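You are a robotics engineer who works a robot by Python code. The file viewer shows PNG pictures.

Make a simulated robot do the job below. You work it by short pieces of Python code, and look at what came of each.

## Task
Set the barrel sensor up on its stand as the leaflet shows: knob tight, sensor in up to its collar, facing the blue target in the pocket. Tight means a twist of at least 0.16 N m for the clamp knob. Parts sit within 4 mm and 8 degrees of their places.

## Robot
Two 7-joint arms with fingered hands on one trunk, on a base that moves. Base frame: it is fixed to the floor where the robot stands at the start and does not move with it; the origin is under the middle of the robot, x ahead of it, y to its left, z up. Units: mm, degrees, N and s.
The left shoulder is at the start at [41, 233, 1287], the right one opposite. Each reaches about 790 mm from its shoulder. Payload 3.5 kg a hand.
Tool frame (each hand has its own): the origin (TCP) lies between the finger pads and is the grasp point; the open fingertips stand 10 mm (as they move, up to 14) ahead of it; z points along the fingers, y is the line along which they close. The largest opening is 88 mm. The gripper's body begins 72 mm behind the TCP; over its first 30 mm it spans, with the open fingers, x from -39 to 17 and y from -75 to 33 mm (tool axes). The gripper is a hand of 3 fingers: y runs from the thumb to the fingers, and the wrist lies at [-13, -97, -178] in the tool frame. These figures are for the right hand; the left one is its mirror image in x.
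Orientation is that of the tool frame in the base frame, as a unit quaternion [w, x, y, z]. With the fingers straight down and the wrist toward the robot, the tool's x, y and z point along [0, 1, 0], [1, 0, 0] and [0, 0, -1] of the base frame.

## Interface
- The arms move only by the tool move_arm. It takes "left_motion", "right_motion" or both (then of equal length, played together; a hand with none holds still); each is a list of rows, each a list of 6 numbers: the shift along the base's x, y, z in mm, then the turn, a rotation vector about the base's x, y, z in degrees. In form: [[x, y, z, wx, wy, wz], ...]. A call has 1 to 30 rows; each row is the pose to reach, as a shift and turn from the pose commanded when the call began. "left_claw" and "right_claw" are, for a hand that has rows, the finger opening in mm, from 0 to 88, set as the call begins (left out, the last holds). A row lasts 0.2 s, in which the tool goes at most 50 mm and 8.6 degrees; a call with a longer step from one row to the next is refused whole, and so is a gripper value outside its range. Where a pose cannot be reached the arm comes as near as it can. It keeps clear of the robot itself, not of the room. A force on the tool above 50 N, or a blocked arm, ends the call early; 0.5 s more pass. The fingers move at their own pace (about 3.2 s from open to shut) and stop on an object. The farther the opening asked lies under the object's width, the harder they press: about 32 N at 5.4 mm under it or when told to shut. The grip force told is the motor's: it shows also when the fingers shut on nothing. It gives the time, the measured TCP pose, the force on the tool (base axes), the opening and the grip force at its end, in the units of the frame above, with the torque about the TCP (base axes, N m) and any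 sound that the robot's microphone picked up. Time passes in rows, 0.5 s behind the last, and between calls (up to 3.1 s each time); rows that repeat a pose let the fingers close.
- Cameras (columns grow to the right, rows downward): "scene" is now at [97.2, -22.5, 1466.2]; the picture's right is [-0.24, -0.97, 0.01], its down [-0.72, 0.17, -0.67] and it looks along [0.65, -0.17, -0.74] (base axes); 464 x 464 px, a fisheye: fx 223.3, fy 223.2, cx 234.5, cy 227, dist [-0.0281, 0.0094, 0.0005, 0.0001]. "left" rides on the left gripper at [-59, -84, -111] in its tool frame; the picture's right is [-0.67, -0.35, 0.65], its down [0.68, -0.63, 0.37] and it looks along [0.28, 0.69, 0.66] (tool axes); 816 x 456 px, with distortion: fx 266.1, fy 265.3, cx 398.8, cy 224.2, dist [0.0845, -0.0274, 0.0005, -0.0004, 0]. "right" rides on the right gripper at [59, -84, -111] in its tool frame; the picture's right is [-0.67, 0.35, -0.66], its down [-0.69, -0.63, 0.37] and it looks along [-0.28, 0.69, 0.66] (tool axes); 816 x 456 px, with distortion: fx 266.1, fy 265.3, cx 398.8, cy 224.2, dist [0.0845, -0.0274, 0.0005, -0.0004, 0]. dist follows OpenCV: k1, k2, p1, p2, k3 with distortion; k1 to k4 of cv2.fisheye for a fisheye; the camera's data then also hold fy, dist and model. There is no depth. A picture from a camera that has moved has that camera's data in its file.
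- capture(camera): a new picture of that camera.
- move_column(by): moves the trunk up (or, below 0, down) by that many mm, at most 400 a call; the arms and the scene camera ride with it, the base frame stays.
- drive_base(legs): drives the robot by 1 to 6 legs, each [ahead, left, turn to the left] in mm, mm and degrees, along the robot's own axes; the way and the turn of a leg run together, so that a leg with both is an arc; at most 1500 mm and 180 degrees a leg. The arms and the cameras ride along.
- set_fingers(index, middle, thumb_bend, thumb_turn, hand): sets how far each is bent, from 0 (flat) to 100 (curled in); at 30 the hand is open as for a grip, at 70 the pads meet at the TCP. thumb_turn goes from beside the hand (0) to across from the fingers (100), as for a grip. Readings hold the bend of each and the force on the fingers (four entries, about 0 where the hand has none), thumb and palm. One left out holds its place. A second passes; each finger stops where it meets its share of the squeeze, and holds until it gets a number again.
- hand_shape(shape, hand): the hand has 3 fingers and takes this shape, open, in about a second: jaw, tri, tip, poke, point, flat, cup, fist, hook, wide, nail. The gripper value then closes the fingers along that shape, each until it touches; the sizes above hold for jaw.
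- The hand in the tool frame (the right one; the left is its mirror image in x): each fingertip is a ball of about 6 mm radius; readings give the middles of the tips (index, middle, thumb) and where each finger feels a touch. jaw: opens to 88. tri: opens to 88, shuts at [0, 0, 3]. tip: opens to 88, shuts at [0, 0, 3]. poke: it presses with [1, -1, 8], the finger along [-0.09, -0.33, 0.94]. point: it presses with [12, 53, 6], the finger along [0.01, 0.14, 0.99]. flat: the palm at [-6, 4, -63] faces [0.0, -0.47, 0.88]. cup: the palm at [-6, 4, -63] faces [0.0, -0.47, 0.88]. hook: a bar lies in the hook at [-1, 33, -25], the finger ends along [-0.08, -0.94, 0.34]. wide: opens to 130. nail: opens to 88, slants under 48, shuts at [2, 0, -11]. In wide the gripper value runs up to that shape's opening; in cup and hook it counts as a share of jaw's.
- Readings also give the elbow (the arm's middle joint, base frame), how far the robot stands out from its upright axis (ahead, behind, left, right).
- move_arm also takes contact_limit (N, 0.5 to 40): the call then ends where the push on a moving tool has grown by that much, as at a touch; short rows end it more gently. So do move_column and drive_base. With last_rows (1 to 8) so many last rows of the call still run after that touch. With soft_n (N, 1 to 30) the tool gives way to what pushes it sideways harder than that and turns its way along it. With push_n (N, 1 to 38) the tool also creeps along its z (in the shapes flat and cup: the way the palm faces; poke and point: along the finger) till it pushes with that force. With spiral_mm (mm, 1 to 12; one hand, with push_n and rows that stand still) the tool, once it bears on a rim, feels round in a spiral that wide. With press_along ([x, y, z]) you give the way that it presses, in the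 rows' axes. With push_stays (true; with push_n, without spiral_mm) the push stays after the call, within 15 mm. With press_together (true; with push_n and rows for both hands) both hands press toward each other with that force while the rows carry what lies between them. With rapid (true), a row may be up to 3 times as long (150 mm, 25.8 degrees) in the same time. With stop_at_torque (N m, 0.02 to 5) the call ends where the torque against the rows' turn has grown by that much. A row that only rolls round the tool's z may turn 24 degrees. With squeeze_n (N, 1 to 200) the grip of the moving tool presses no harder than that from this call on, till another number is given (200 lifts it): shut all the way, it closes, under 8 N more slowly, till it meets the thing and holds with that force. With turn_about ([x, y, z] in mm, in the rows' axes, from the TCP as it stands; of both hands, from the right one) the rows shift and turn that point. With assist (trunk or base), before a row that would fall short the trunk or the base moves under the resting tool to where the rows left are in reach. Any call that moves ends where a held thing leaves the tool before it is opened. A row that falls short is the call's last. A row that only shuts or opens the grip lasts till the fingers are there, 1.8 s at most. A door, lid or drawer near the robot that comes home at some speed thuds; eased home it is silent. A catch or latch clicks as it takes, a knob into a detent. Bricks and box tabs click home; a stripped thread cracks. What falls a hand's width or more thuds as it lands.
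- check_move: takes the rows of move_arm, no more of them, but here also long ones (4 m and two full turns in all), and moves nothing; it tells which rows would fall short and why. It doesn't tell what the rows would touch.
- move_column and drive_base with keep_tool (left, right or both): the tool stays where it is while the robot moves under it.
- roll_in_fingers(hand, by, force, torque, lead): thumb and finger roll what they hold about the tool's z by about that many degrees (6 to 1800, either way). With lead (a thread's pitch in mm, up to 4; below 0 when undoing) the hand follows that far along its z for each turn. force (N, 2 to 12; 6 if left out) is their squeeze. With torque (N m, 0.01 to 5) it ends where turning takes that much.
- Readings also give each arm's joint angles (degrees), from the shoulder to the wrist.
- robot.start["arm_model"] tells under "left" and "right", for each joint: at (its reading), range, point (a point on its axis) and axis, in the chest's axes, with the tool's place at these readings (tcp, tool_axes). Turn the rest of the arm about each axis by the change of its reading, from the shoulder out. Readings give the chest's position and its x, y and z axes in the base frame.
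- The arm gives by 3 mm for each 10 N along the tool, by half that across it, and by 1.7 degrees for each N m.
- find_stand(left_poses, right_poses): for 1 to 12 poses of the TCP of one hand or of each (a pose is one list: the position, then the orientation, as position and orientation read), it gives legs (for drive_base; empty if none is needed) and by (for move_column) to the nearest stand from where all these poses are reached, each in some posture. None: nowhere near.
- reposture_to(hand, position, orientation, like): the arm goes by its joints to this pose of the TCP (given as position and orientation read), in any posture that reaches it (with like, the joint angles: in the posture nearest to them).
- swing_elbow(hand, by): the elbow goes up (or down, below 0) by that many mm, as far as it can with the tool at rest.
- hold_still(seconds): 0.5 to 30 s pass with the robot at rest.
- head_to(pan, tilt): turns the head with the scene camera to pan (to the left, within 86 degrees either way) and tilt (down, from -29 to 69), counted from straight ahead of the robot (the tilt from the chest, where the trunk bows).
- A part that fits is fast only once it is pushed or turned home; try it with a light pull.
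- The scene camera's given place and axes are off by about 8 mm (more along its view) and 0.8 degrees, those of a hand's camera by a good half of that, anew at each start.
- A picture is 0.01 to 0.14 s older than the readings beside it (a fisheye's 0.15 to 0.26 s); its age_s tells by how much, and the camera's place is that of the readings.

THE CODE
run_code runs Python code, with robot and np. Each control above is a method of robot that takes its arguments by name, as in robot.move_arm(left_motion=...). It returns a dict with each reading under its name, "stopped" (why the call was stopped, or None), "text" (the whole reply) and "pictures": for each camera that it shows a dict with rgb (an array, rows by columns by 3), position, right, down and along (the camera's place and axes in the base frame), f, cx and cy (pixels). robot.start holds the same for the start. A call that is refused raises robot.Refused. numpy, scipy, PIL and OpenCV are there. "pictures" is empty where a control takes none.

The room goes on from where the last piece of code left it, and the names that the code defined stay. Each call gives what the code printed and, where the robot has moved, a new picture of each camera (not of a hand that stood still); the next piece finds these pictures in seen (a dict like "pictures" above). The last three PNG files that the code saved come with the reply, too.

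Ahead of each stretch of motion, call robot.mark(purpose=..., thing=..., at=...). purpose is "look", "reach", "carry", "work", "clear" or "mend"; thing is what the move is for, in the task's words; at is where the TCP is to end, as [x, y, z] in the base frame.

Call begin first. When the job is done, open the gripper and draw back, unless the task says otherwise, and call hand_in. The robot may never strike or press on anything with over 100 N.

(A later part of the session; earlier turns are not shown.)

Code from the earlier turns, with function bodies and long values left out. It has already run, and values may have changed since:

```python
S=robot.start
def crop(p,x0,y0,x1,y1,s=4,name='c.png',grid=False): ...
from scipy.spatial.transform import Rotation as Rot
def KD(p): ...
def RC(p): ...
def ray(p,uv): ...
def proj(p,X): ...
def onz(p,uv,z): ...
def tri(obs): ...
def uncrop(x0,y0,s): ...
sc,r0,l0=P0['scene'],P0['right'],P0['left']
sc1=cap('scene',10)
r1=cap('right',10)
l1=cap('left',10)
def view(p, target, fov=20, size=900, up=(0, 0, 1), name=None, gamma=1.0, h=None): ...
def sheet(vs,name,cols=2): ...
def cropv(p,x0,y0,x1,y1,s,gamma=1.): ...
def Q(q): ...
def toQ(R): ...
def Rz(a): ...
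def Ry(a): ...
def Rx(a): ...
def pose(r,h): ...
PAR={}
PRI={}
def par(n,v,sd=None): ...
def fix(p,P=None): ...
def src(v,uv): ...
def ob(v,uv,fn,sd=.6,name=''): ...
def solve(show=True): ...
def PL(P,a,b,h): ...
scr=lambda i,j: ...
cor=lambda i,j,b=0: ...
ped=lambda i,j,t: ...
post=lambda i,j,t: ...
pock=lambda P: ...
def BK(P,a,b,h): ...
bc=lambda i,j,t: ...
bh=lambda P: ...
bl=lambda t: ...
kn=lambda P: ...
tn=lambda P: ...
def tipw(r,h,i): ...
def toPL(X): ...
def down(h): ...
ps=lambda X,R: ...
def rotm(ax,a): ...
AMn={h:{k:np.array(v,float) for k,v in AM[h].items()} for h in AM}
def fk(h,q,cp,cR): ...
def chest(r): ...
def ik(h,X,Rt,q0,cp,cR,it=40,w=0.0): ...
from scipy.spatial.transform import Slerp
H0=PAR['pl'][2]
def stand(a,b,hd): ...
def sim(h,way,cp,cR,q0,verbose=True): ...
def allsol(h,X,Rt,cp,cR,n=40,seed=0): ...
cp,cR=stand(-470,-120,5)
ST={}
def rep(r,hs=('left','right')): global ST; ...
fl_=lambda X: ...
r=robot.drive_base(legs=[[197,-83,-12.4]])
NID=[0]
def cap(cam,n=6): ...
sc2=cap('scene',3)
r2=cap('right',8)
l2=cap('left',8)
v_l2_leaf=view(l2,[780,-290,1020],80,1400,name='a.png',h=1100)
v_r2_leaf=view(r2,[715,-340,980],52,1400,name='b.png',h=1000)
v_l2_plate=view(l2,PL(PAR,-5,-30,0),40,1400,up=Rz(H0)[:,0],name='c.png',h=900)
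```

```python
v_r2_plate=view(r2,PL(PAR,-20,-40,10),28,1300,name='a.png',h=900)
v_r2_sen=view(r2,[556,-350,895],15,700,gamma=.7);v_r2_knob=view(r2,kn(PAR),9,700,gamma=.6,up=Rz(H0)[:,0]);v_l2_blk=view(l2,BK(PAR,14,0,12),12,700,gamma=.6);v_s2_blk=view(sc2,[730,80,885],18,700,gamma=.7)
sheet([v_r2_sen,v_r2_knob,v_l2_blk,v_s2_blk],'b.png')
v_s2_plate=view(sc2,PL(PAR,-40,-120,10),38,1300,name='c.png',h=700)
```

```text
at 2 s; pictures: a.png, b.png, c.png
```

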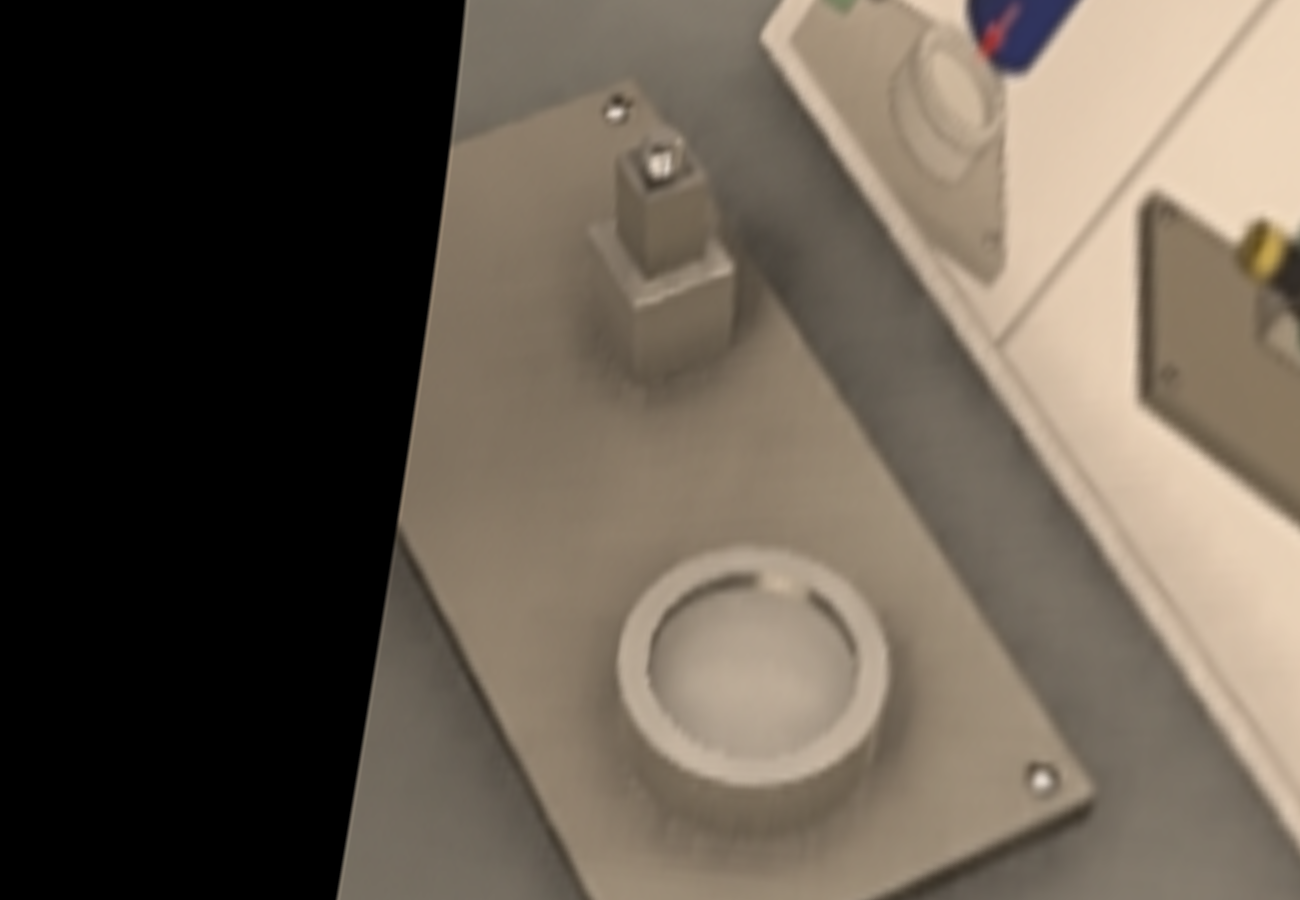

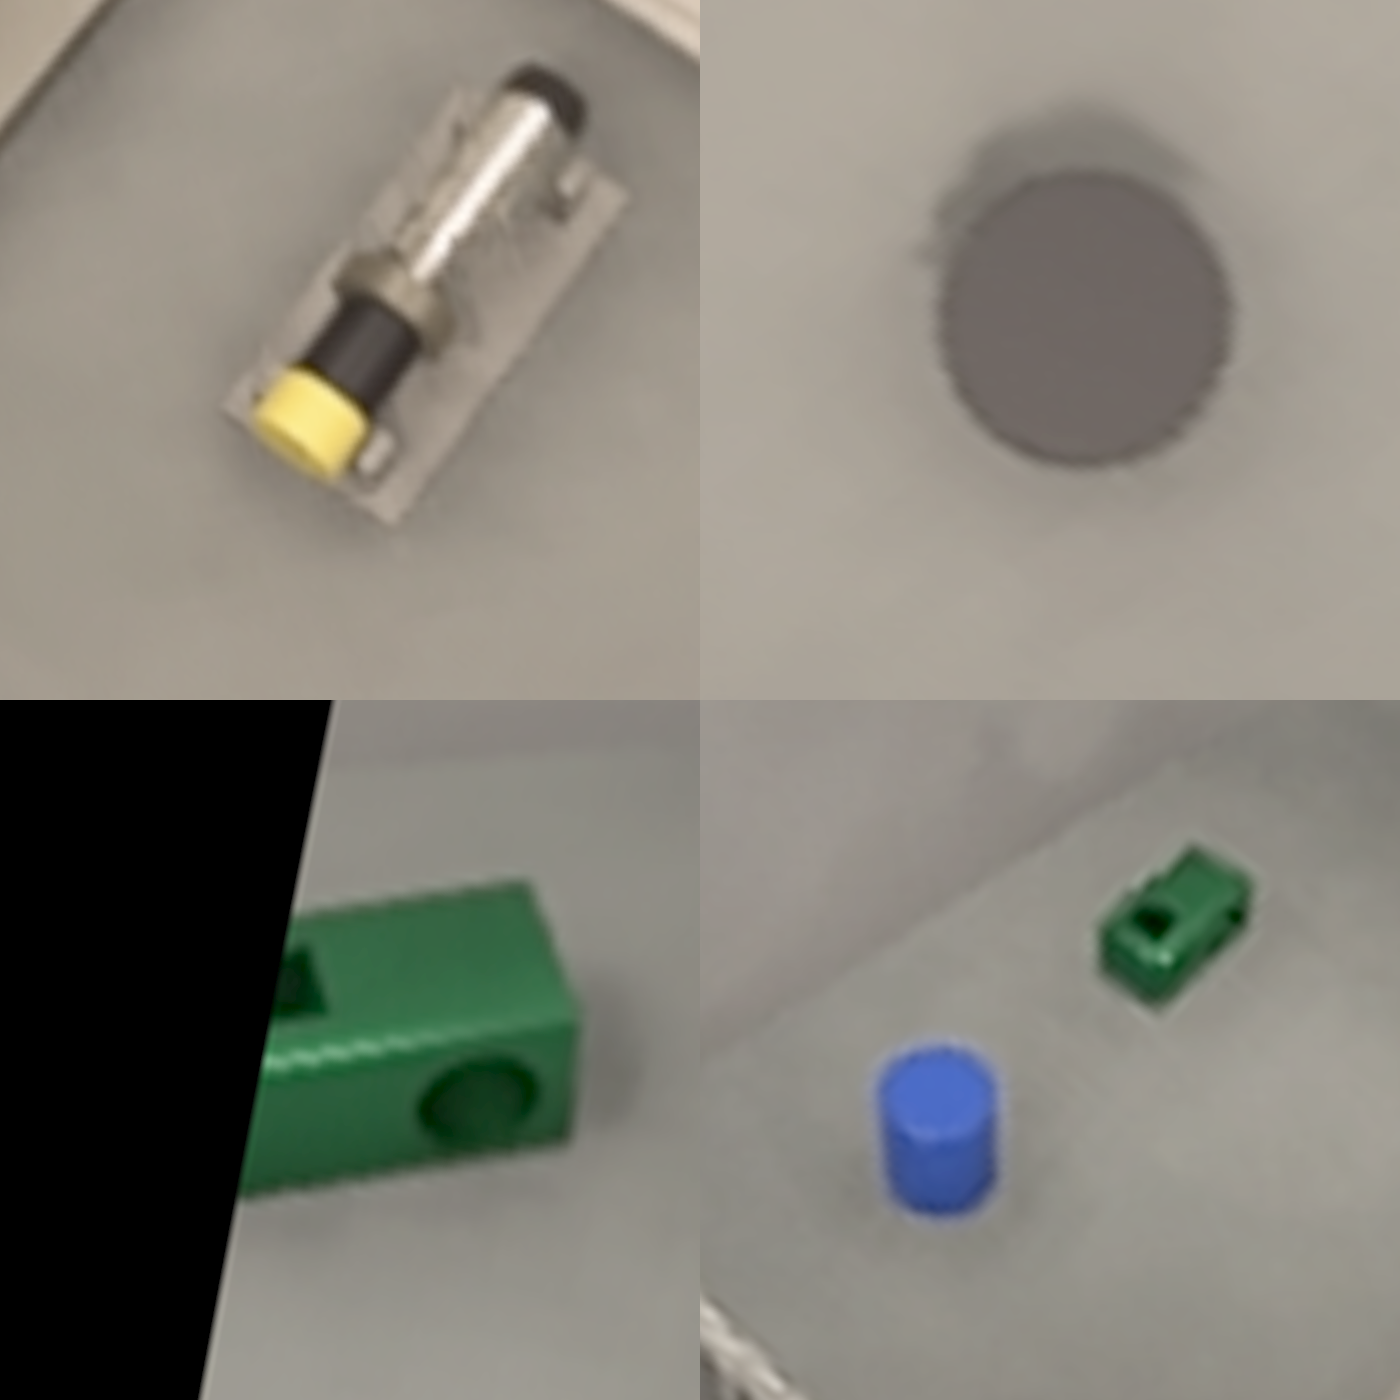

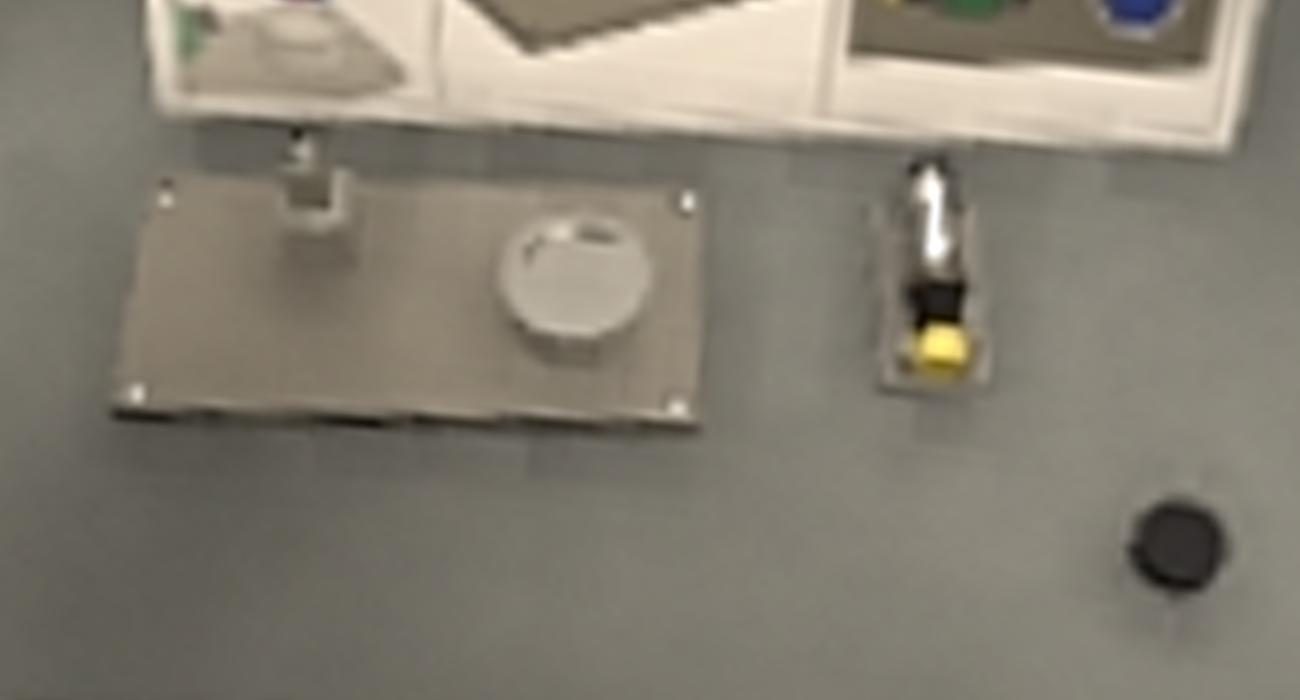

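```python
r0['id']=r1['id']='i0r';l0['id']=l1['id']='i0l';sc['id']=sc1['id']='i0s'
def imerr(p,s=.7,a=.1): par(p['id'],np.zeros(6),[s,s,s,a,a,a])
for p_ in (r1,l1,sc1): imerr(p_,1.5,.15)
for p_ in (r2,l2,sc2): imerr(p_)
par('stud',63);stud=lambda P:PL(P,0,0,P['stud'][0])
v=v_l2_plate
ob(v,(226,304),scr(0,2));ob(v,(1289,293),scr(0,3));ob(v,(1081,573),pock);ob(v,(189,266),cor(0,2));ob(v,(1335,250),cor(0,3))
ob(v,(445,345),ped(1,1,1));ob(v,(582,343),ped(1,-1,1));ob(v,(582,484),ped(-1,-1,1));ob(v,(445,484),ped(-1,1,1));ob(v,(611,343),ped(1,-1,0),1);ob(v,(611,472),ped(-1,-1,0),1)
ob(v,(425,373),post(1,1,1));ob(v,(515,372),post(1,-1,1));ob(v,(515,463),post(-1,-1,1));ob(v,(425,463),post(-1,1,1));ob(v,(457,420),stud);ob(v,(180,81),'lBL')
v=v_r2_plate
ob(v,(617,107),scr(0,2));ob(v,(1041,778),scr(0,3));ob(v,(753,666),pock);ob(v,(631,79),cor(0,2));ob(v,(1098,794),cor(0,3));ob(v,(1094,815),cor(0,3,1),1)
ob(v,(587,229),ped(-1,1,1));ob(v,(635,309),ped(-1,-1,1));ob(v,(735,267),ped(1,-1,1));ob(v,(635,381),ped(-1,-1,0),1);ob(v,(731,345),ped(1,-1,0),1)
ob(v,(614,157),post(-1,1,1));ob(v,(645,200),post(-1,-1,1));ob(v,(708,177),post(1,-1,1));ob(v,(646,281),post(-1,-1,0));ob(v,(705,256),post(1,-1,0));ob(v,(759,38),'lBL');ob(r2,(90,217.3),scr(1,3),1)
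v=v_s2_plate
ob(v,(166,196),scr(0,2));ob(v,(687,200),scr(0,3));ob(v,(679,405),scr(1,3));ob(v,(137,390),scr(1,2));ob(v,(575,274),pock);ob(v,(158,113),'lBL');ob(v,(1234,152),'lBR');ob(v,(1179,544),kn);ob(v,(942,351),'yel')
ob(v_r2_knob,(386,318),kn);ob(v_r2_sen,(312,424),'yel')
v=v_l2_blk
ob(v,(528,178),bc(1,1,1));ob(v,(582,312),bc(1,-1,1));ob(v,(573,441),bc(1,-1,0));ob(v,(479,402),lambda P:BK(P,P['bore'][0],-P['bd'][2],P['bore'][1]))
v=v_s2_blk
ob(v,(454,220),bh);ob(v,(238,392),bl(1));ob(v,(241,475),bl(0),1);ob(v,(456,310),bc(-1,-1,0))
ob(v_r2_leaf,(1060,845),'lb');ob(v_r2_leaf,(662,556),'lb2');ob(v_r2_leaf,(393,353),'lb3');ob(v_l2_leaf,(880,749),'lb2');ob(v_l2_leaf,(505,697),'lb3');ob(r2,(291,277),'lBR',1);ob(v_r2_leaf,(296,458),'l5',1);ob(v_l2_leaf,(423,839),'l5',1)
solve()
H0=PAR['pl'][2];zt=PAR['zt'][0]
for n in('lBL','lTL','lBR','yel'):print(n,toPL(PAR[n]))
```

```text
cost 33.1792009711629 415
scene [-1.86  3.81 -2.97 -0.1   0.22 -0.1 ] +- [3.35 3.56 2.58 0.29 0.26 0.2 ]
right [ 4.48 -1.58 -4.21  0.29  0.14  0.04] +- [1.31 1.27 2.65 0.2  0.18 0.16]
left [ 2.54  1.57  8.45 -0.05  0.12  0.39] +- [1.13 1.17 3.18 0.2  0.18 0.17]
zt [866.11] +- [3.71]
pl [ 670.41 -154.8   -20.32] +- [3.06 0.86 0.19]
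pt [9.79] +- [1.03]
scr [  19.64  -63.86   61.65 -131.1 ] +- [0.29 0.54 0.46 0.8 ]
ped [11.66 29.22] +- [0.12 0.57]
post [ 6.94 56.24] +- [0.11 0.75]
pock [-26.87 -94.55  22.76] +- [0.32 0.6  0.76]
edge [7.58] +- [0.22]
blk [788.05  72.42 -14.09] +- [3.96 1.8  0.6 ]
bd [13.98 41.35 14.35 26.13] +- [1.   1.04 0.29 0.7 ]
bore [27.13 11.47] +- [1.19 1.15]
blue [671.17  96.91  41.18] +- [3.34 1.97 1.56]
lBL [ 754.98 -108.13  868.21] +- [3.6  1.16 3.78]
lTL [ 894.99 -162.18 1127.4 ] +- [13.12  1.87  5.21]
lBR [ 604.72 -498.83  868.2 ] +- [3.14 2.46 3.81]
l5 [ 764.91 -175.11  926.74] +- [3.66 1.13 3.59]
lb [ 647.56 -466.52  922.73] +- [4.02 2.41 5.17]
lk [ 740. -320. 1020.] +- [200. 200. 200.]
lb2 [ 721.49 -327.21  950.24] +- [3.36 1.35 3.47]
lb3 [ 778.53 -218.34  976.4 ] +- [3.62 1.05 3.16]
knob [ 456.53 -396.47   15.76] +- [2.36 1.56 2.46]
yel [ 546.67 -347.03  890.43] +- [2.72 1.33 4.13]
tNL [618.09 214.65] +- [4.3  3.76]
i0r [ 0.08  0.62  0.75  0.08 -0.05  0.07] +- [1.15 1.22 1.15 0.12 0.12 0.11]
i0l [ 0.28 -0.7   1.1  -0.04 -0.03 -0.01] +- [1.09 1.1  1.08 0.12 0.13 0.11]
i0s [ 0.46 -0.48  0.24 -0.07 -0.08 -0.03] +- [1.38 1.37 1.39 0.13 0.12 0.12]
im2 [-0.01 -0.18  0.07 -0.03  0.   -0.02] +- [0.67 0.68 0.67 0.09 0.09 0.09]
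im3 [ 0.    0.18 -0.48  0.04  0.02 -0.02] +- [0.67 0.67 0.71 0.09 0.09 0.09]
im1 [-0.12  0.19 -0.08  0.03  0.03  0.01] +- [0.69 0.69 0.69 0.09 0.09 0.09]
stud [64.11] +- [1.91]
lBL [63.09 73.14 -7.68]
lTL [213.16  71.08 251.5 ]
lBR [  57.88 -345.43   -7.69]
yel [ -49.28 -223.24   14.54]
at 2 s; pictures: none, as the robot has not moved
```

```python
CMD={h:pose(ST,h) for h in('left','right')}
def relrow(h,X,R):
    t,R0=CMD[h]; return fl_(np.array(X)-t)+fl_(np.degrees(Rot.from_matrix(R@R0.T).as_rotvec()))
def elbmax(h,X,R):
    cp,cR=chest(ST); sh=cp+cR@AMn[h]['point'][1]; w=X+R@np.array([13 if h=='left' else -13,-97,-178.])
    d=np.linalg.norm(w-sh);u=(w-sh)/d; x=(d*d+302**2-287**2)/2/d; rr=np.sqrt(max(302**2-x*x,0)); bdir=Rz(H0)[:,1]
    return toPL(sh+u*x)[1]+rr*np.sqrt(1-(u@bdir)**2),d
def W(a,b,h,hd): return PL(PAR,a,b,h),down(PAR['pl'][2]+hd)
print(toPL(BK(PAR,4,0,16)))
LW=[[35,254,70,96],[35,254,6,96],[35,254,50,96],[35,200,95,50],[20,120,105,0],[0,40,105,-50],[-4,0,100,-90],[-4,0,45,-90],[-4,0,110,-90],[-20,130,110,0],[-87,236,90,70],[-87,236,20,70],[-87,236,90,70],[-60,0,130,0],[-27,-94,110,-20],[-27,-94,45,-20]]
for w in LW: print(w,np.round(elbmax('left',*W(*w))))
print(robot.check_move(left_motion=[relrow('left',*W(*w)) for w in LW])['text'])
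cp,cR=chest(ST)
sim('left',LW,cp,cR,ST['left_joint angles'])
s=allsol('left',*W(*LW[0]),cp,cR)
for o in s: print('   elb',o[0].round(0),'q',o[1].round(0),'sv %.2f mar %.0f'%o[2:])
```

```text
[ 35.38 254.36   6.21]
[35, 254, 70, 96] [277. 519.]
[35, 254, 6, 96] [252. 542.]
[35, 254, 50, 96] [270. 525.]
[35, 200, 95, 50] [320. 444.]
[20, 120, 105, 0] [340. 403.]
[0, 40, 105, -50] [323. 426.]
[-4, 0, 100, -90] [273. 487.]
[-4, 0, 45, -90] [259. 504.]
[-4, 0, 110, -90] [275. 484.]
[-20, 130, 110, 0] [362. 364.]
[-87, 236, 90, 70] [367. 358.]
[-87, 236, 20, 70] [354. 391.]
[-87, 236, 90, 70] [367. 358.]
[-60, 0, 130, 0] [291. 335.]
[-27, -94, 110, -20] [226. 402.]
[-27, -94, 45, -20] [217. 426.]
every row is in reach
left fingertips at the last pose, as now bent (base frame): [[644.0, -267.0, 923.0], [654.0, -257.0, 922.0], [572.0, -199.0, 924.0]]
  start [ 77.06  -7.04 244.23   7.45]
   [ 35. 254.  70.  96.] q [  90.   40. -117.   69.  112.  -93.  166.] err 0.0 sv 1.28 elb [-185.  248.  412.] maxb 248
   [ 35. 254.   6.  96.] q [  83.   33. -119.   59.  109.  -86.  163.] err 0.0 sv 1.11 elb [-179.  228.  365.] maxb 242
   [ 35. 254.  50.  96.] q [  90.   37. -120.   66.  112.  -89.  165.] err 0.0 sv 1.17 elb [-180.  237.  403.] maxb 237
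   [ 35. 200.  95.  50.] q [  97.   48. -120.   94.   82.  -72.  143.] err 0.0 sv 1.29 elb [-204.  275.  459.] maxb 275
   [ 20. 120. 105.   0.] q [  98.   54. -118.  105.   56.  -46.  107.] err 0.0 sv 1.03 elb [-223.  299.  467.] maxb 299
   [  0.  40. 105. -50.] q [ 110.   42. -136.   99.   51.    3.   61.] err 0.1 sv 0.63 elb [-195.  231.  507.] maxb 298
   [ -4.   0. 100. -90.] q [ 109.   29. -141.   80.   13.   43.   55.] err 0.1 sv 0.81 elb [-171.  171.  489.] maxb 213
   [ -4.   0.  45. -90.] q [ 100.   27. -137.   74.    8.   40.   57.] err 0.0 sv 1.15 elb [-163.  179.  438.] maxb 179
   [ -4.   0. 110. -90.] q [ 108.   32. -136.   81.    3.   41.   63.] err 0.0 sv 1.18 elb [-175.  189.  488.] maxb 189
   [-20. 130. 110.   0.] q [ 104.   57. -127.  115.   48.  -46.  118.] err 0.0 sv 1.01 elb [-235.  304.  494.] maxb 304
   [-87. 236.  90.  70.] q [  94.   62. -118.  117.   86.  -94.  170.] err 17.3 sv 1.16 elb [-249.  331.  458.] maxb 331
   [-87. 236.  20.  70.] q [  60.   60.  -87.  109.   76. -110.  170.] err 17.7 sv 1.35 elb [-282.  355.  331.] maxb 355
   [-87. 236.  90.  70.] q [  57.   64.  -71.  117.   88. -126.  170.] err 11.1 sv 1.13 elb [-302.  371.  337.] maxb 371
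   [-60.   0. 130.   0.] q [  62.   43.  -68.  122.   68. -105.  114.] err 0.1 sv 1.07 elb [-229.  291.  304.] maxb 365
   [-27. -94. 110. -20.] q [ 66.  29. -70. 105.  62. -87.  88.] err 0.0 sv 1.34 elb [-199.  225.  290.] maxb 278
   [-27. -94.  45. -20.] q [ 60.  27. -74.  99.  51. -79.  85.] err 0.0 sv 1.54 elb [-213.  219.  255.] maxb 224
   elb [-246.  124.  185.] q [  45.   -0.   14.   68.    4. -131.  125.] sv 1.53 mar 23
   elb [-240.   84.  195.] q [  49.   -9.   30.   68.  -19. -118.  112.] sv 1.43 mar 14
   elb [-238.   71.  200.] q [  51.  -12.   35.   68.  -26. -114.  108.] sv 1.42 mar 11
   elb [-237.   67.  203.] q [  51.  -13.   37.   68.  -28. -113.  106.] sv 1.38 mar 10
   elb [-233.   53.  212.] q [  54.  -16.   45.   68.  -37. -108.  102.] sv 1.35 mar 7
   elb [-228.   39.  224.] q [  58.  -18.   53.   68.  -45. -102.   98.] sv 1.30 mar 5
   elb [-197.  269.  379.] q [  81.   43.  -99.   69.  105. -106.  170.] sv 1.39 mar 2
   elb [-184.  247.  413.] q [  90.   40. -117.   69.  112.  -93.  166.] sv 1.28 mar 6
   elb [-184.  245.  415.] q [  91.   40. -118.   69.  113.  -92.  166.] sv 1.27 mar 6
   elb [-181.  240.  421.] q [  93.   39. -122.   69.  114.  -89.  165.] sv 1.25 mar 7
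   elb [-169.  196.  449.] q [ 101.   31. -143.   68.  127.  -74.  158.] sv 1.14 mar 4
   elb [-167.  190.  451.] q [ 102.   29. -145.   68.  128.  -72.  156.] sv 1.12 mar 2
   elb [-167.  190.  451.] q [ 102.   29. -145.   68.  128.  -72.  156.] sv 1.12 mar 2
   elb [-241.   86.  194.] q [  49.   -9.   29.   68.   81.  119. -149.] sv 1.50 mar 14
   elb [-248.  192.  195.] q [  45.   15.  -10.   68.  106.  146. -146.] sv 1.11 mar 18
   elb [-248.  193.  196.] q [  45.   15.  -10.   68.  106.  146. -146.] sv 1.11 mar 18
   elb [-246.  212.  205.] q [  46.   20.  -18.   68.  113.  149. -143.] sv 1.10 mar 15
   elb [-236.  257.  249.] q [  53.   32.  -41.   68.  144.  144. -123.] sv 1.57 mar 20
   elb [-229.  272.  276.] q [  58.   37.  -53.   68.  162.  137. -111.] sv 1.53 mar 2
   elb [-229.  272.  276.] q [  58.   37.  -53.   68.  162.  137. -111.] sv 1.53 mar 2
   elb [-207.  278.  350.] q [  74.   43.  -86.   69. -157.  115.  -85.] sv 1.39 mar 7
   elb [-199.  271.  373.] q [  80.   43.  -97.   69. -145.  108.  -78.] sv 1.33 mar 19
   elb [-198.  271.  375.] q [  80.   43.  -97.   69. -144.  107.  -78.] sv 1.35 mar 20
   elb [-197.  269.  378.] q [  81.   43.  -99.   69. -142.  106.  -77.] sv 1.33 mar 22
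   elb [-196.  268.  382.] q [  82.   43. -101.   69. -141.  105.  -76.] sv 1.36 mar 23
   elb [-189.  257.  400.] q [  87.   41. -110.   69. -131.   98.  -72.] sv 1.27 mar 33
   elb [-186.  250.  409.] q [  89.   40. -115.   69. -126.   94.  -70.] sv 1.24 mar 32
   elb [-168.  193.  450.] q [ 102.   30. -143.   68.  -93.   73.  -64.] sv 1.07 mar 4
   elb [-167.  189.  451.] q [ 102.   29. -145.   68.  -91.   72.  -64.] sv 1.06 mar 2
   elb [-167.  189.  451.] q [ 102.   29. -145.   68.  -91.   72.  -64.] sv 1.06 mar 2
at 2 s; pictures: scene
```

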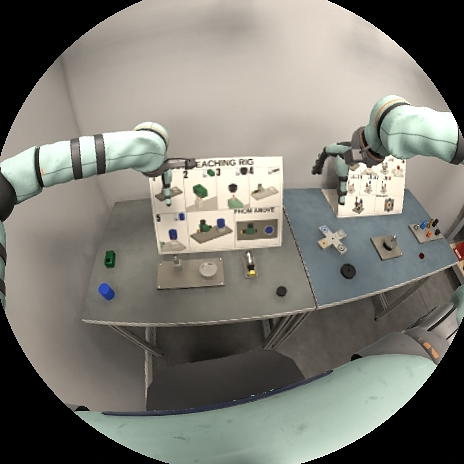

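```python
def leafclear(X):
    a,b,h=toPL(X); u=np.array([np.sin(np.radians(30)),np.cos(np.radians(30))]); d=np.array([a-60,h+8]); s=np.clip(d@u,0,300)
    return np.hypot(np.linalg.norm(d-s*u),max(0,b-73,-346-b))*(1 if (d@[-u[1],u[0]]>0 or b>73 or s==300) else -1)
def handpts(h,t,R):
    m=-1 if h=='left' else 1
    return [t+R@np.array([m*x,y,z]) for x,y,z in [(0,60,8),(0,-55,8),(20,62,-40),(-24,62,-40),(75,-84,-105),(0,35,-100)]]
def jpath(h,q1,n=10):
    q0=np.array(ST[h+'_joint angles']);cp,cR=chest(ST)
    for s in np.linspace(0,1,n+1):
        t,R,pts,_=fk(h,q0+(q1-q0)*s,cp,cR); print('%.1f'%s,toPL(t).round(0),'z',R[:,2],'elb',toPL(pts[3]).round(0),'leaf %.0f'%min(leafclear(x) for x in handpts(h,t,R)))
for q0 in ([45,0,14,68,4,-131,125],[45,10,-3,68,30,-143,141]):
    q1,e,pts,sv=ik('left',*W(35,254,75,96),q0,cp,cR); print(q1,e); jpath('left',q1)
    sim('left',LW,cp,cR,q1)
```

```text
[  45.62   -0.46   14.24   68.28    4.15 -131.74  125.38] 0.002062428210470434
0.0 [ 77.  -7. 244.] z [-0.  0. -1.] elb [-184.  220.  487.] leaf 56
0.1 [ 95. -41. 263.] z [ 0.09 -0.07 -0.99] elb [-174.  209.  457.] leaf 52
0.2 [113. -62. 285.] z [ 0.17 -0.16 -0.97] elb [-167.  199.  426.] leaf 53
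0.3 [131. -66. 306.] z [ 0.24 -0.24 -0.94] elb [-164.  189.  395.] leaf 66
0.4 [150. -50. 321.] z [ 0.3  -0.29 -0.91] elb [-165.  180.  363.] leaf 80
0.5 [165. -15. 323.] z [ 0.35 -0.31 -0.88] elb [-170.  171.  331.] leaf 81
0.6 [173.  35. 306.] z [ 0.37 -0.3  -0.88] elb [-178.  162.  300.] leaf 62
0.7 [169.  95. 270.] z [ 0.36 -0.24 -0.9 ] elb [-190.  153.  269.] leaf 59
0.8 [146. 156. 215.] z [ 0.31 -0.17 -0.94] elb [-205.  144.  240.] leaf 54
0.9 [102. 212. 147.] z [ 0.18 -0.08 -0.98] elb [-223.  134.  212.] leaf 79
1.0 [ 35. 254.  75.] z [ 0. -0. -1.] elb [-245.  124.  186.] leaf 114
  start [ 35. 254.  75.  96.]
   [ 35. 254.  70.  96.] q [  45.   -0.   14.   68.    4. -131.  126.] err 0.0 sv 1.53 elb [-246.  125.  185.] maxb 125
   [ 35. 254.   6.  96.] q [  43.    2.    9.   58.    4. -120.  128.] err 0.0 sv 1.33 elb [-254.  137.  178.] maxb 137
   [ 35. 254.  50.  96.] q [  44.    1.   12.   65.    5. -128.  127.] err 0.0 sv 1.42 elb [-250.  130.  182.] maxb 134
   [ 35. 200.  95.  50.] q [  33.    7.   -3.   93.   23. -121.   88.] err 0.0 sv 1.64 elb [-294.  162.  147.] maxb 162
   [ 20. 120. 105.   0.] q [  29.   17.  -12.  104.   49. -108.   51.] err 0.0 sv 1.57 elb [-317.  208.  144.] maxb 208
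   [  0.  40. 105. -50.] q [  34.   20.  -17.   98.   79. -103.   11.] err 0.0 sv 1.56 elb [-295.  221.  164.] maxb 223
   [ -4.   0. 100. -90.] q [  45.   17.  -22.   79.  104. -114.  -21.] err 0.0 sv 1.66 elb [-248.  198.  198.] maxb 220
   [ -4.   0.  45. -90.] q [  42.   14.  -21.   73.   97. -108.  -31.] err 0.0 sv 1.58 elb [-261.  184.  179.] maxb 194
   [ -4.   0. 110. -90.] q [  46.   18.  -21.   80.  105. -115.  -19.] err 0.0 sv 1.62 elb [-245.  200.  201.] maxb 200
   [-20. 130. 110.   0.] q [  24.   22.  -13.  114.   54. -112.   57.] err 0.0 sv 1.39 elb [-345.  235.  139.] maxb 245
   [-87. 236.  90.  70.] q [  18.    2.    1.  115.   22. -143.  105.] err 0.0 sv 1.36 elb [-369.  141.  106.] maxb 229
   [-87. 236.  20.  70.] q [  12.    9.   -6.  107.   20. -128.  109.] err 0.0 sv 1.79 elb [-401.  171.  100.] maxb 171
   [-87. 236.  90.  70.] q [  18.    2.    1.  115.   23. -143.  105.] err 0.0 sv 1.77 elb [-369.  142.  106.] maxb 162
   [-60.   0. 130.   0.] q [  25.    4.  -26.  120.   46. -131.   74.] err 0.0 sv 1.29 elb [-335.  138.  120.] maxb 140
   [-27. -94. 110. -20.] q [  36.    5.  -35.  104.   47. -110.   60.] err 0.0 sv 1.33 elb [-287.  133.  149.] maxb 140
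   [-27. -94.  45. -20.] q [ 32.   8. -41.  98.  39. -95.  55.] err 0.0 sv 1.60 elb [-305.  148.  138.] maxb 148
[  44.55    9.37   -1.21   68.19   29.78 -143.02  142.36] 0.007760043478726286
0.0 [ 77.  -7. 244.] z [-0.  0. -1.] elb [-184.  220.  487.] leaf 56
0.1 [ 91. -26. 251.] z [ 0.05 -0.05 -1.  ] elb [-175.  214.  457.] leaf 49
0.2 [106. -35. 260.] z [ 0.1  -0.11 -0.99] elb [-170.  208.  427.] leaf 42
0.3 [121. -32. 267.] z [ 0.15 -0.16 -0.98] elb [-168.  203.  396.] leaf 35
0.4 [135. -15. 269.] z [ 0.18 -0.21 -0.96] elb [-170.  199.  364.] leaf 28
0.5 [145.  14. 263.] z [ 0.22 -0.23 -0.95] elb [-174.  194.  333.] leaf 19
0.6 [149.  55. 246.] z [ 0.23 -0.22 -0.95] elb [-182.  189.  302.] leaf 28
0.7 [143. 104. 217.] z [ 0.23 -0.19 -0.95] elb [-194.  185.  272.] leaf 57
0.8 [124. 157. 177.] z [ 0.19 -0.14 -0.97] elb [-209.  180.  243.] leaf 56
0.9 [ 88. 208. 128.] z [ 0.12 -0.07 -0.99] elb [-226.  174.  215.] leaf 74
1.0 [ 35. 254.  75.] z [ 0. -0. -1.] elb [-247.  168.  189.] leaf 114
  start [ 35. 254.  75.  96.]
   [ 35. 254.  70.  96.] q [  44.    9.   -2.   68.   29. -142.  142.] err 0.0 sv 1.59 elb [-248.  168.  188.] maxb 168
   [ 35. 254.   6.  96.] q [  43.   12.  -10.   58.   28. -127.  142.] err 0.0 sv 1.33 elb [-254.  179.  185.] maxb 179
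   [ 35. 254.  50.  96.] q [  44.   11.   -4.   65.   29. -138.  142.] err 0.0 sv 1.44 elb [-251.  173.  186.] maxb 177
   [ 35. 200.  95.  50.] q [  36.   22.  -18.   93.   43. -126.  107.] err 0.0 sv 1.68 elb [-289.  229.  173.] maxb 229
   [ 20. 120. 105.   0.] q [ 35.  34. -28. 104.  57. -99.  65.] err 0.0 sv 1.54 elb [-306.  280.  191.] maxb 280
   [  0.  40. 105. -50.] q [ 41.  34. -33.  98.  83. -86.  14.] err 0.0 sv 1.57 elb [-283.  278.  210.] maxb 286
   [ -4.   0. 100. -90.] q [ 50.  27. -36.  80. 110. -98. -25.] err 0.0 sv 1.53 elb [-237.  237.  231.] maxb 274
   [ -4.   0.  45. -90.] q [ 46.  24. -36.  74. 104. -94. -33.] err 0.0 sv 1.45 elb [-249.  223.  208.] maxb 233
   [ -4.   0. 110. -90.] q [ 51.  28. -36.  81. 111. -99. -23.] err 0.0 sv 1.48 elb [-235.  239.  235.] maxb 239
   [-20. 130. 110.   0.] q [  32.   41.  -30.  114.   61. -100.   71.] err 0.0 sv 1.42 elb [-331.  313.  201.] maxb 314
   [-87. 236.  90.  70.] q [  19.   18.  -10.  115.   55. -161.  138.] err 0.1 sv 0.99 elb [-370.  220.  122.] maxb 313
   [-87. 236.  20.  70.] q [  17.   29.  -23.  108.   48. -138.  138.] err 0.0 sv 1.15 elb [-388.  265.  137.] maxb 265
   [-87. 236.  90.  70.] q [  19.   18.  -10.  115.   54. -160.  136.] err 0.1 sv 1.12 elb [-370.  216.  121.] maxb 255
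   [-60.   0. 130.   0.] q [  36.   23.  -39.  121.   60. -127.   95.] err 0.1 sv 0.99 elb [-291.  226.  169.] maxb 232
   [-27. -94. 110. -20.] q [  46.   17.  -48.  105.   55. -103.   73.] err 0.0 sv 1.22 elb [-249.  185.  192.] maxb 219
   [-27. -94.  45. -20.] q [ 42.  17. -52.  98.  45. -90.  68.] err 0.0 sv 1.57 elb [-268.  188.  174.] maxb 188
at 2 s; pictures: none, as the robot has not moved
```

```python
from scipy.interpolate import PchipInterpolator
def headof(R): return np.degrees(np.arctan2(R[1,1],R[0,1]))
def plan(h,way,v=40,w=8.0,nmin=1,n=None):
    # smooth rows through the waypoints [(X,R),...]
    t,R0=CMD[h]; Xs=np.array([t]+[x for x,_ in way]); Rs=Rot.from_matrix([R0]+[r for _,r in way])
    d=[max(np.linalg.norm(Xs[i+1]-Xs[i])/v,np.degrees((Rs[i+1]*Rs[i].inv()).magnitude())/w,1e-3) for i in range(len(way))]
    T=np.r_[0,np.cumsum(d)]; f=PchipInterpolator(T,Xs); g=Slerp(T,Rs)
    N=n or max(nmin,int(np.ceil(T[-1])))
    while True:
        wt=np.ones(N)
        if N>=4: wt[0]=wt[-1]=.45
        if N>=8: wt[1]=wt[-2]=.85
        s=np.minimum(np.cumsum(wt)/wt.sum()*T[-1],T[-1]); P_=np.vstack([t,f(s)]); R_=g(np.r_[0,s])
        if n or (np.linalg.norm(np.diff(P_,axis=0),axis=1).max()<=min(49,v*1.25) and np.degrees((R_[1:]*R_[:-1].inv()).magnitude()).max()<=min(8.5,w*1.06)): break
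        N+=1
    return [(P_[i],R_[i].as_matrix()) for i in range(1,N+1)]
def run(left=None,right=None,show=True,**kw):
    a={}
    for h,pl_ in(('left',left),('right',right)):
        if pl_: a[h+'_motion']=[relrow(h,*p) for p in pl_]
    r=robot.move_arm(**a,**kw); hs=[]
    for h,pl_ in(('left',left),('right',right)):
        if pl_:
            hs.append(h)
            if r['stopped'] or 'push_n' in kw or 'soft_n' in kw: CMD[h]=pose(r,h)
            else: CMD[h]=pl_[-1]; print('miss',h,pose(r,h)[0]-pl_[-1][0],np.degrees(Rot.from_matrix(pose(r,h)[1]@pl_[-1][1].T).as_rotvec()))
    rep(r,hs); return r
def audit(h,pl_):
    print(len(pl_),'rows; leaf',min(leafclear(x) for p in pl_ for x in handpts(h,*p)).round(0),'elbmax',[int(elbmax(h,*p)[0]) for p in pl_] if h=='left' else '')
pl_=plan('left',[(BK(PAR,4,0,80),down(PAR['blk'][2]+90))]); audit('left',pl_)
robot.mark(purpose='reach',thing='green clamp block',at=fl_(BK(PAR,4,0,17)))
r=run(left=pl_,left_claw=52)
```

```text
12 rows; leaf 47.0 elbmax [234, 242, 250, 257, 263, 268, 272, 275, 277, 278, 277, 276]
miss left [-5.23  1.06  3.69] [ 0.1  -0.13 -0.05]
t 5.6 stopped None
  * left joints allow a turn about the tool's z of [110.0, -30.0]
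left [786.7  72.5 949.8] PL [ 30.11 253.54  73.9 ] hd 96.19 z [0.13 0.1 ] F [0.1, 0.5, 0.8] T [0.01, 0.02, 0.02] open 53.6 0.0
   q [89.4, 42.0, -113.6, 70.9, 110.7, -96.1, 168.3] elb [-192.  255.  413.] tips [[-4.7, 32.0, 4.1], [9.2, 31.1, 3.2], [0.6, -33.4, 3.6]] ff [0.0, 0.1, 0.1, 0.0, 0.1, 0.1]
at 6 s; pictures: scene, left
```

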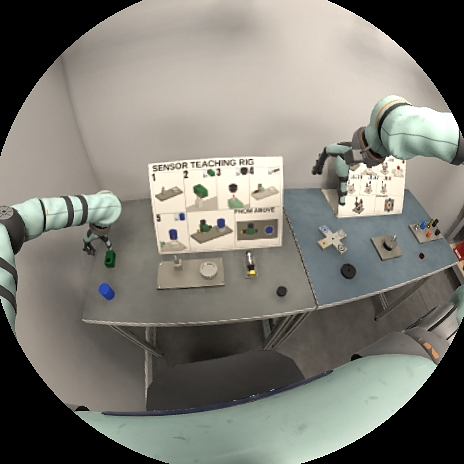

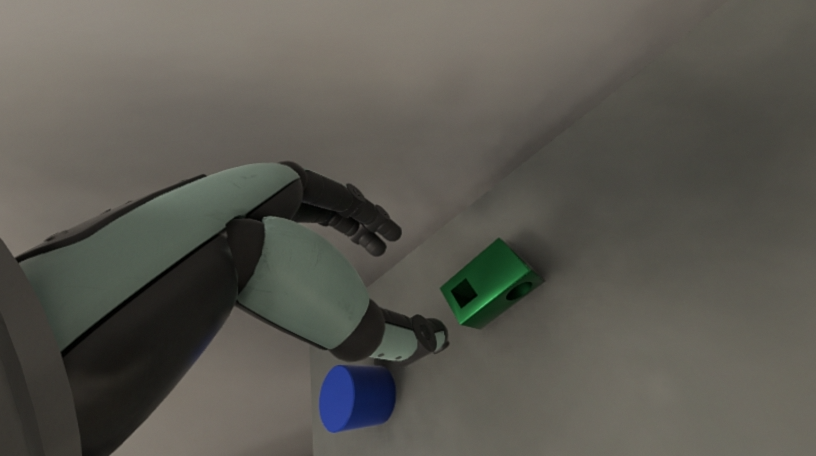

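```python
def orth(M): u,s,vt=np.linalg.svd(M); return u@vt
CT={}
for h,rr in(('left',S),('right',S)):
    t,R=pose(rr,h);p=rr['pictures'][h];CT[h]=(R.T@(p['position']-t),orth(R.T@RC(p)));print(CT[h])
if 'left' in r['pictures']:
    t,R=pose(r,'left');p=r['pictures']['left'];print(R.T@(p['position']-t),R.T@RC(p))
def toolof(p):
    c,M=CT[p['cam']];R=orth(RC(p))@M.T;return p['position']-R@c,R
l3=cap('left',8); print(toolof(l3)[0],pose(r,'left')[0]); print(open('now.json').read()[:1500])
v_l3_blk=view(l3,BK(PAR,14,0,14),28,1100,gamma=.6,name='a.png',h=900)
v_l3_blue=view(l3,bl(.5)(PAR),20,700,gamma=.6)
sheet([v_l3_blue,cropv(l3,345,200,415,270,10,.5)],'b.png')
```

```text
(array([ -58.84,  -84.56, -111.26]), array([[-0.67,  0.69,  0.29],
       [-0.35, -0.63,  0.69],
       [ 0.66,  0.37,  0.66]]))
(array([  58.82,  -82.62, -110.2 ]), array([[-0.67, -0.69, -0.28],
       [ 0.35, -0.63,  0.7 ],
       [-0.66,  0.37,  0.66]]))
im4 left [ 823.3  -23.7 1061.3] [0. 0. 0.]
[787.04  72.66 949.98] [786.7  72.5 949.8]
{"scene": "pics/063_scene", "right": "pics/063_right", "left": "pics/063_left"}
at 6 s; pictures: a.png, b.png
```

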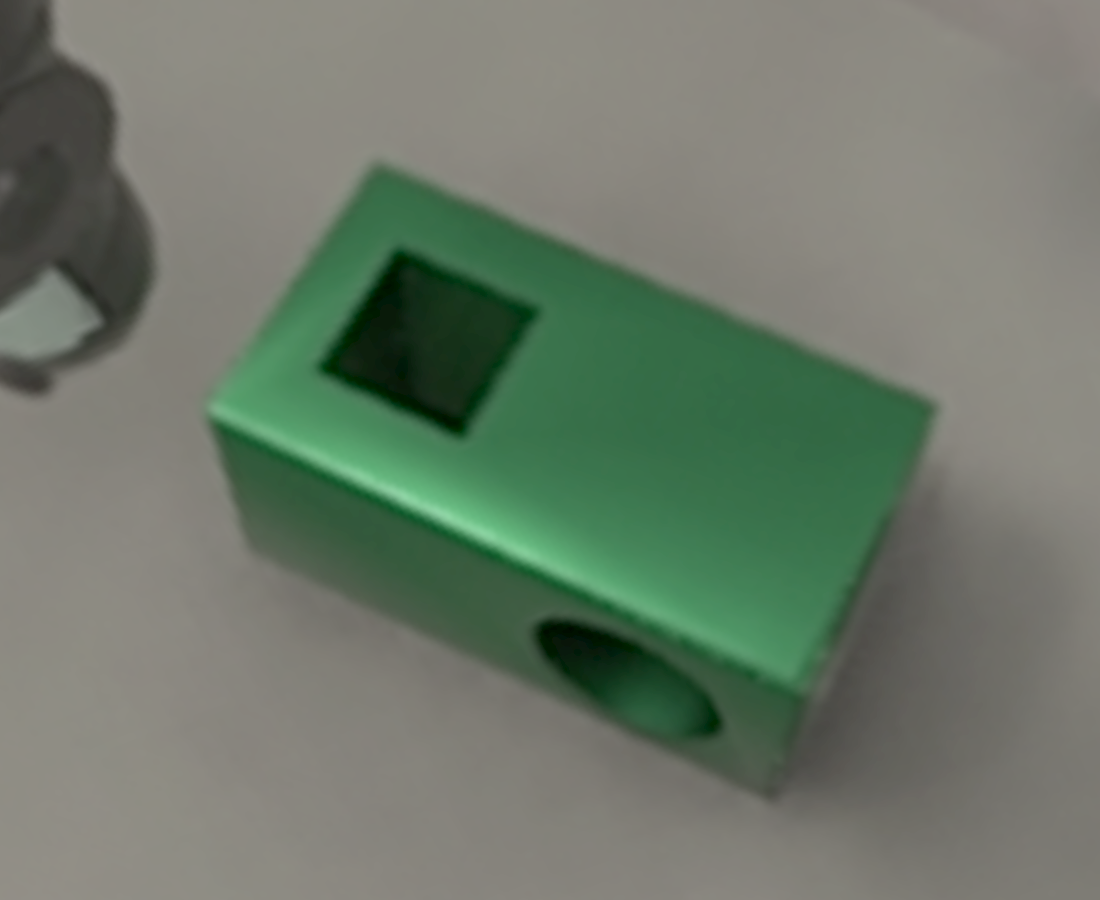

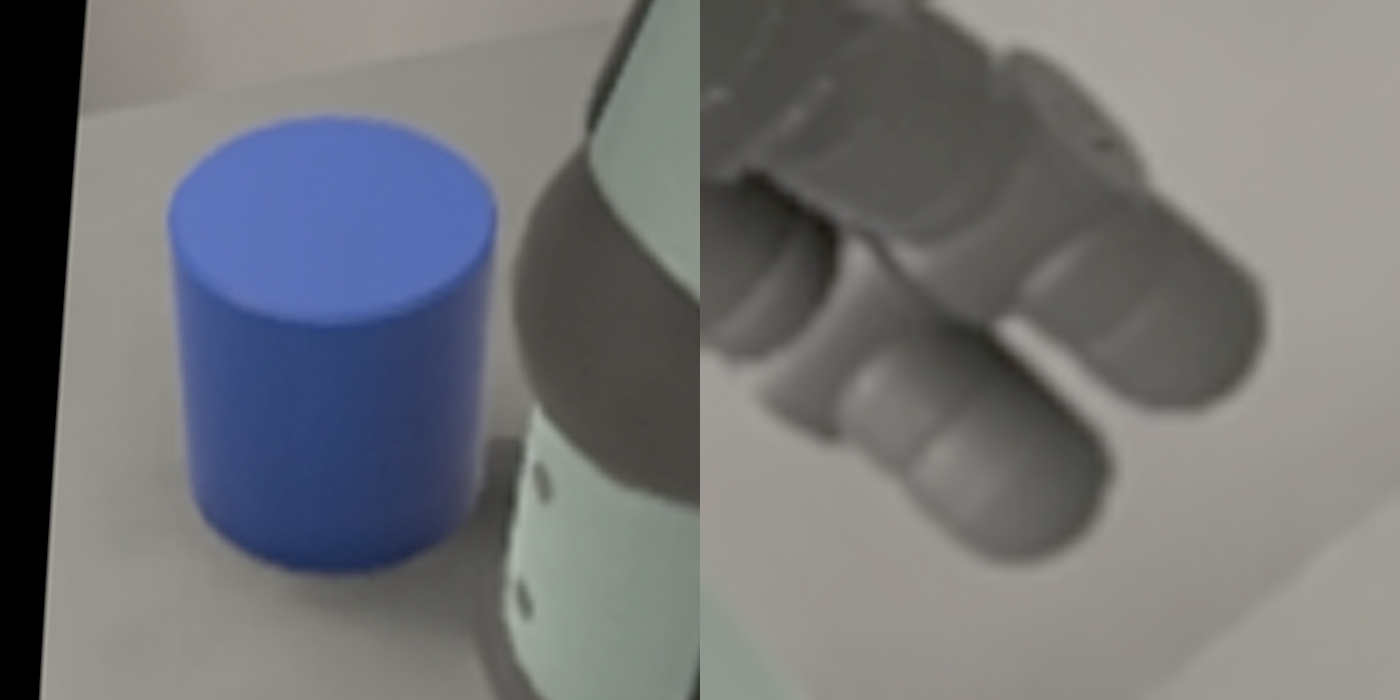

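```python
print(toolof(l2)[0],toolof(r2)[0])
imerr(l3,.4,.08)
par('sq',7.2); sq=lambda i,j:(lambda P:BK(P,i*P['sq'][0],j*P['sq'][0],P['bd'][3]))
v=v_l3_blk
ob(v,(375,157),bc(-1,1,1),.4);ob(v,(940,403),bc(1,1,1),.4);ob(v,(807,694),bc(1,-1,1),.4);ob(v,(204,412),bc(-1,-1,1),.4);ob(v,(250,549),bc(-1,-1,0),.7);ob(v,(775,801),bc(1,-1,0),.5)
ob(v,(398,245),sq(-1,1),.4);ob(v,(543,309),sq(1,1),.4);ob(v,(464,440),sq(1,-1),.4);ob(v,(316,369),sq(-1,-1),.4)
ob(v,(627,680),lambda P:BK(P,P['bore'][0],-P['bd'][2],P['bore'][1]))
ob(v_l3_blue,(333,216),bl(1));ob(v_l3_blue,(335,472),bl(0),1)
t,R=toolof(l3)
for i,u in enumerate([uncrop(345,200,10)(472,320),uncrop(345,200,10)(320,472)]):
    X=t+R@np.array(r['left_fingertips'][i]); print(proj(l3,X),proj(fix(l3),X),u); ob(l3,u,(lambda P,X=X:X),1.5,'tip')
solve()
H0=PAR['pl'][2];zt=PAR['zt'][0]
```

```text
[ 741.33 -191.65 1118.15] [ 487.61 -460.69 1220.43]
[397.02 233.47] [392.31 231.21] (391.75, 231.55)
[382.47 248.12] [377.19 246.74] (376.55, 246.75)
cost 40.84160912497535 452
scene [-2.21  3.75 -2.39 -0.13  0.24 -0.08] +- [3.34 3.56 2.4  0.29 0.26 0.19]
right [ 4.69 -1.78 -2.76  0.23  0.12  0.04] +- [1.28 1.25 1.92 0.19 0.17 0.15]
left [ 2.48  1.32 10.86 -0.05  0.18  0.39] +- [0.73 0.72 1.31 0.18 0.15 0.15]
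zt [862.53] +- [1.27]
pl [ 672.2  -154.9   -20.36] +- [0.78 0.65 0.17]
pt [10.57] +- [0.92]
scr [  19.7   -64.01   61.86 -131.61] +- [0.26 0.45 0.33 0.44]
ped [11.7  29.36] +- [0.1  0.54]
post [ 6.97 56.51] +- [0.1  0.68]
pock [-26.97 -94.9   22.92] +- [0.29 0.36 0.75]
edge [7.6] +- [0.22]
blk [790.39  73.15 -14.39] +- [0.56 0.87 0.27]
bd [13.52 41.55 14.57 26.8 ] +- [0.24 0.32 0.15 0.5 ]
bore [26.7  12.14] +- [0.42 0.8 ]
blue [673.68  97.91  41.97] +- [0.74 0.8  0.81]
lBL [ 757.03 -108.15  865.37] +- [1.01 0.89 1.73]
lTL [ 897.94 -162.59 1125.1 ] +- [12.55  1.75  4.75]
lBR [ 606.06 -500.16  865.36] +- [1.97 1.83 1.79]
l5 [ 767.01 -175.34  924.09] +- [1.34 0.95 1.92]
lb [ 649.25 -467.81  919.88] +- [2.93 1.83 4.03]
lk [ 740. -320. 1020.] +- [200. 200. 200.]
lb2 [ 723.46 -327.97  947.59] +- [1.34 0.94 1.85]
lb3 [ 780.7  -218.71  973.92] +- [1.19 0.83 1.48]
knob [ 457.38 -397.32   16.65] +- [1.53 1.18 2.35]
yel [ 547.87 -347.75  887.83] +- [1.58 0.99 2.71]
tNL [620.56 216.49] +- [3.06 2.9 ]
i0r [ 0.01  0.79  0.81  0.1  -0.02  0.07] +- [1.12 1.21 1.13 0.12 0.12 0.11]
i0l [ 0.12 -0.52  1.26 -0.02  0.   -0.05] +- [0.92 0.88 0.91 0.11 0.12 0.1 ]
i0s [ 0.34 -0.37  0.26 -0.06 -0.07 -0.02] +- [1.36 1.36 1.39 0.12 0.12 0.12]
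im2 [ 0.02 -0.23  0.05 -0.04  0.   -0.02] +- [0.66 0.68 0.67 0.09 0.09 0.09]
im3 [ 0.04  0.01 -0.53  0.02  0.02 -0.02] +- [0.62 0.6  0.65 0.09 0.09 0.09]
im1 [-0.09  0.16 -0.09  0.02  0.03  0.01] +- [0.69 0.69 0.69 0.09 0.09 0.09]
stud [64.49] +- [1.88]
im4 [-0.04  0.    0.    0.01  0.    0.01] +- [0.38 0.39 0.38 0.08 0.08 0.08]
sq [7.13] +- [0.11]
at 6 s; pictures: none, as the robot has not moved
```

```python
for c in('left','right'): PRI[c]=(np.zeros(6),np.array([3,3,8,.35,.35,.35]))
for c in('im1','im2','im3'): PRI[c]=(np.zeros(6),np.array([1.5,1.5,1.5,.2,.2,.2]))
solve(False)
def showp(*ks):
    for k in ks: print(k,PAR[k])
showp('left','right','zt','blk','bd','pl','pt','im3')
H0=PAR['pl'][2];zt=PAR['zt'][0]
CMD['left']=(toolof(l3)[0]*.5+pose(r,'left')[0]*.5,pose(r,'left')[1])
pl_=plan('left',[(BK(PAR,4,0,45),down(PAR['blk'][2]+90)),(BK(PAR,4,0,17.5),down(PAR['blk'][2]+90))],v=15); print(len(pl_))
r=run(left=pl_)
l4=cap('left',8); print(toolof(l4)[0])
v_l4_blk=view(l4,BK(PAR,14,0,14),40,1100,gamma=.6,name='a.png',h=900)
```

```text
left [ 2.4   1.17 10.84 -0.07  0.18  0.4 ]
right [ 4.28 -2.04 -3.18  0.22  0.06  0.06]
zt [862.28]
blk [790.34  73.32 -14.4 ]
bd [13.54 41.62 14.6  26.82]
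pl [ 672.16 -154.77  -20.38]
pt [10.43]
im3 [ 0.13 -0.11 -1.12  0.06  0.06 -0.04]
5
miss left [ 1.69 -0.23 16.52] [ 1.93 -1.17  0.26]
t 7.1 stopped None
  * left_touch [[-8.0, 34.1, 9.2], [8.0, 32.7, 9.8], None]
  * left joints allow a turn about the tool's z of [170.0, -20.0]
left [795.9  72.1 896.3] PL [ 36.99 255.76  23.59] hd 96.26 z [1.16 1.93] F [-3.2, -1.5, 33.8] T [1.1, -0.33, 0.08] open 53.5 0.0
   q [81.3, 33.9, -112.9, 56.5, 105.8, -92.2, 163.7] elb [-188.  231.  360.] tips [[-5.4, 32.9, 3.3], [8.8, 32.3, 2.1], [0.6, -33.4, 3.6]] ff [24.9, 9.3, 0.0, 0.0, 0.1, 0.0]
im5 left [ 831.4  -27.1 1003.6] [0. 0. 0.]
[797.17  73.21 895.16]
at 7 s; pictures: scene, right, left, a.png
```

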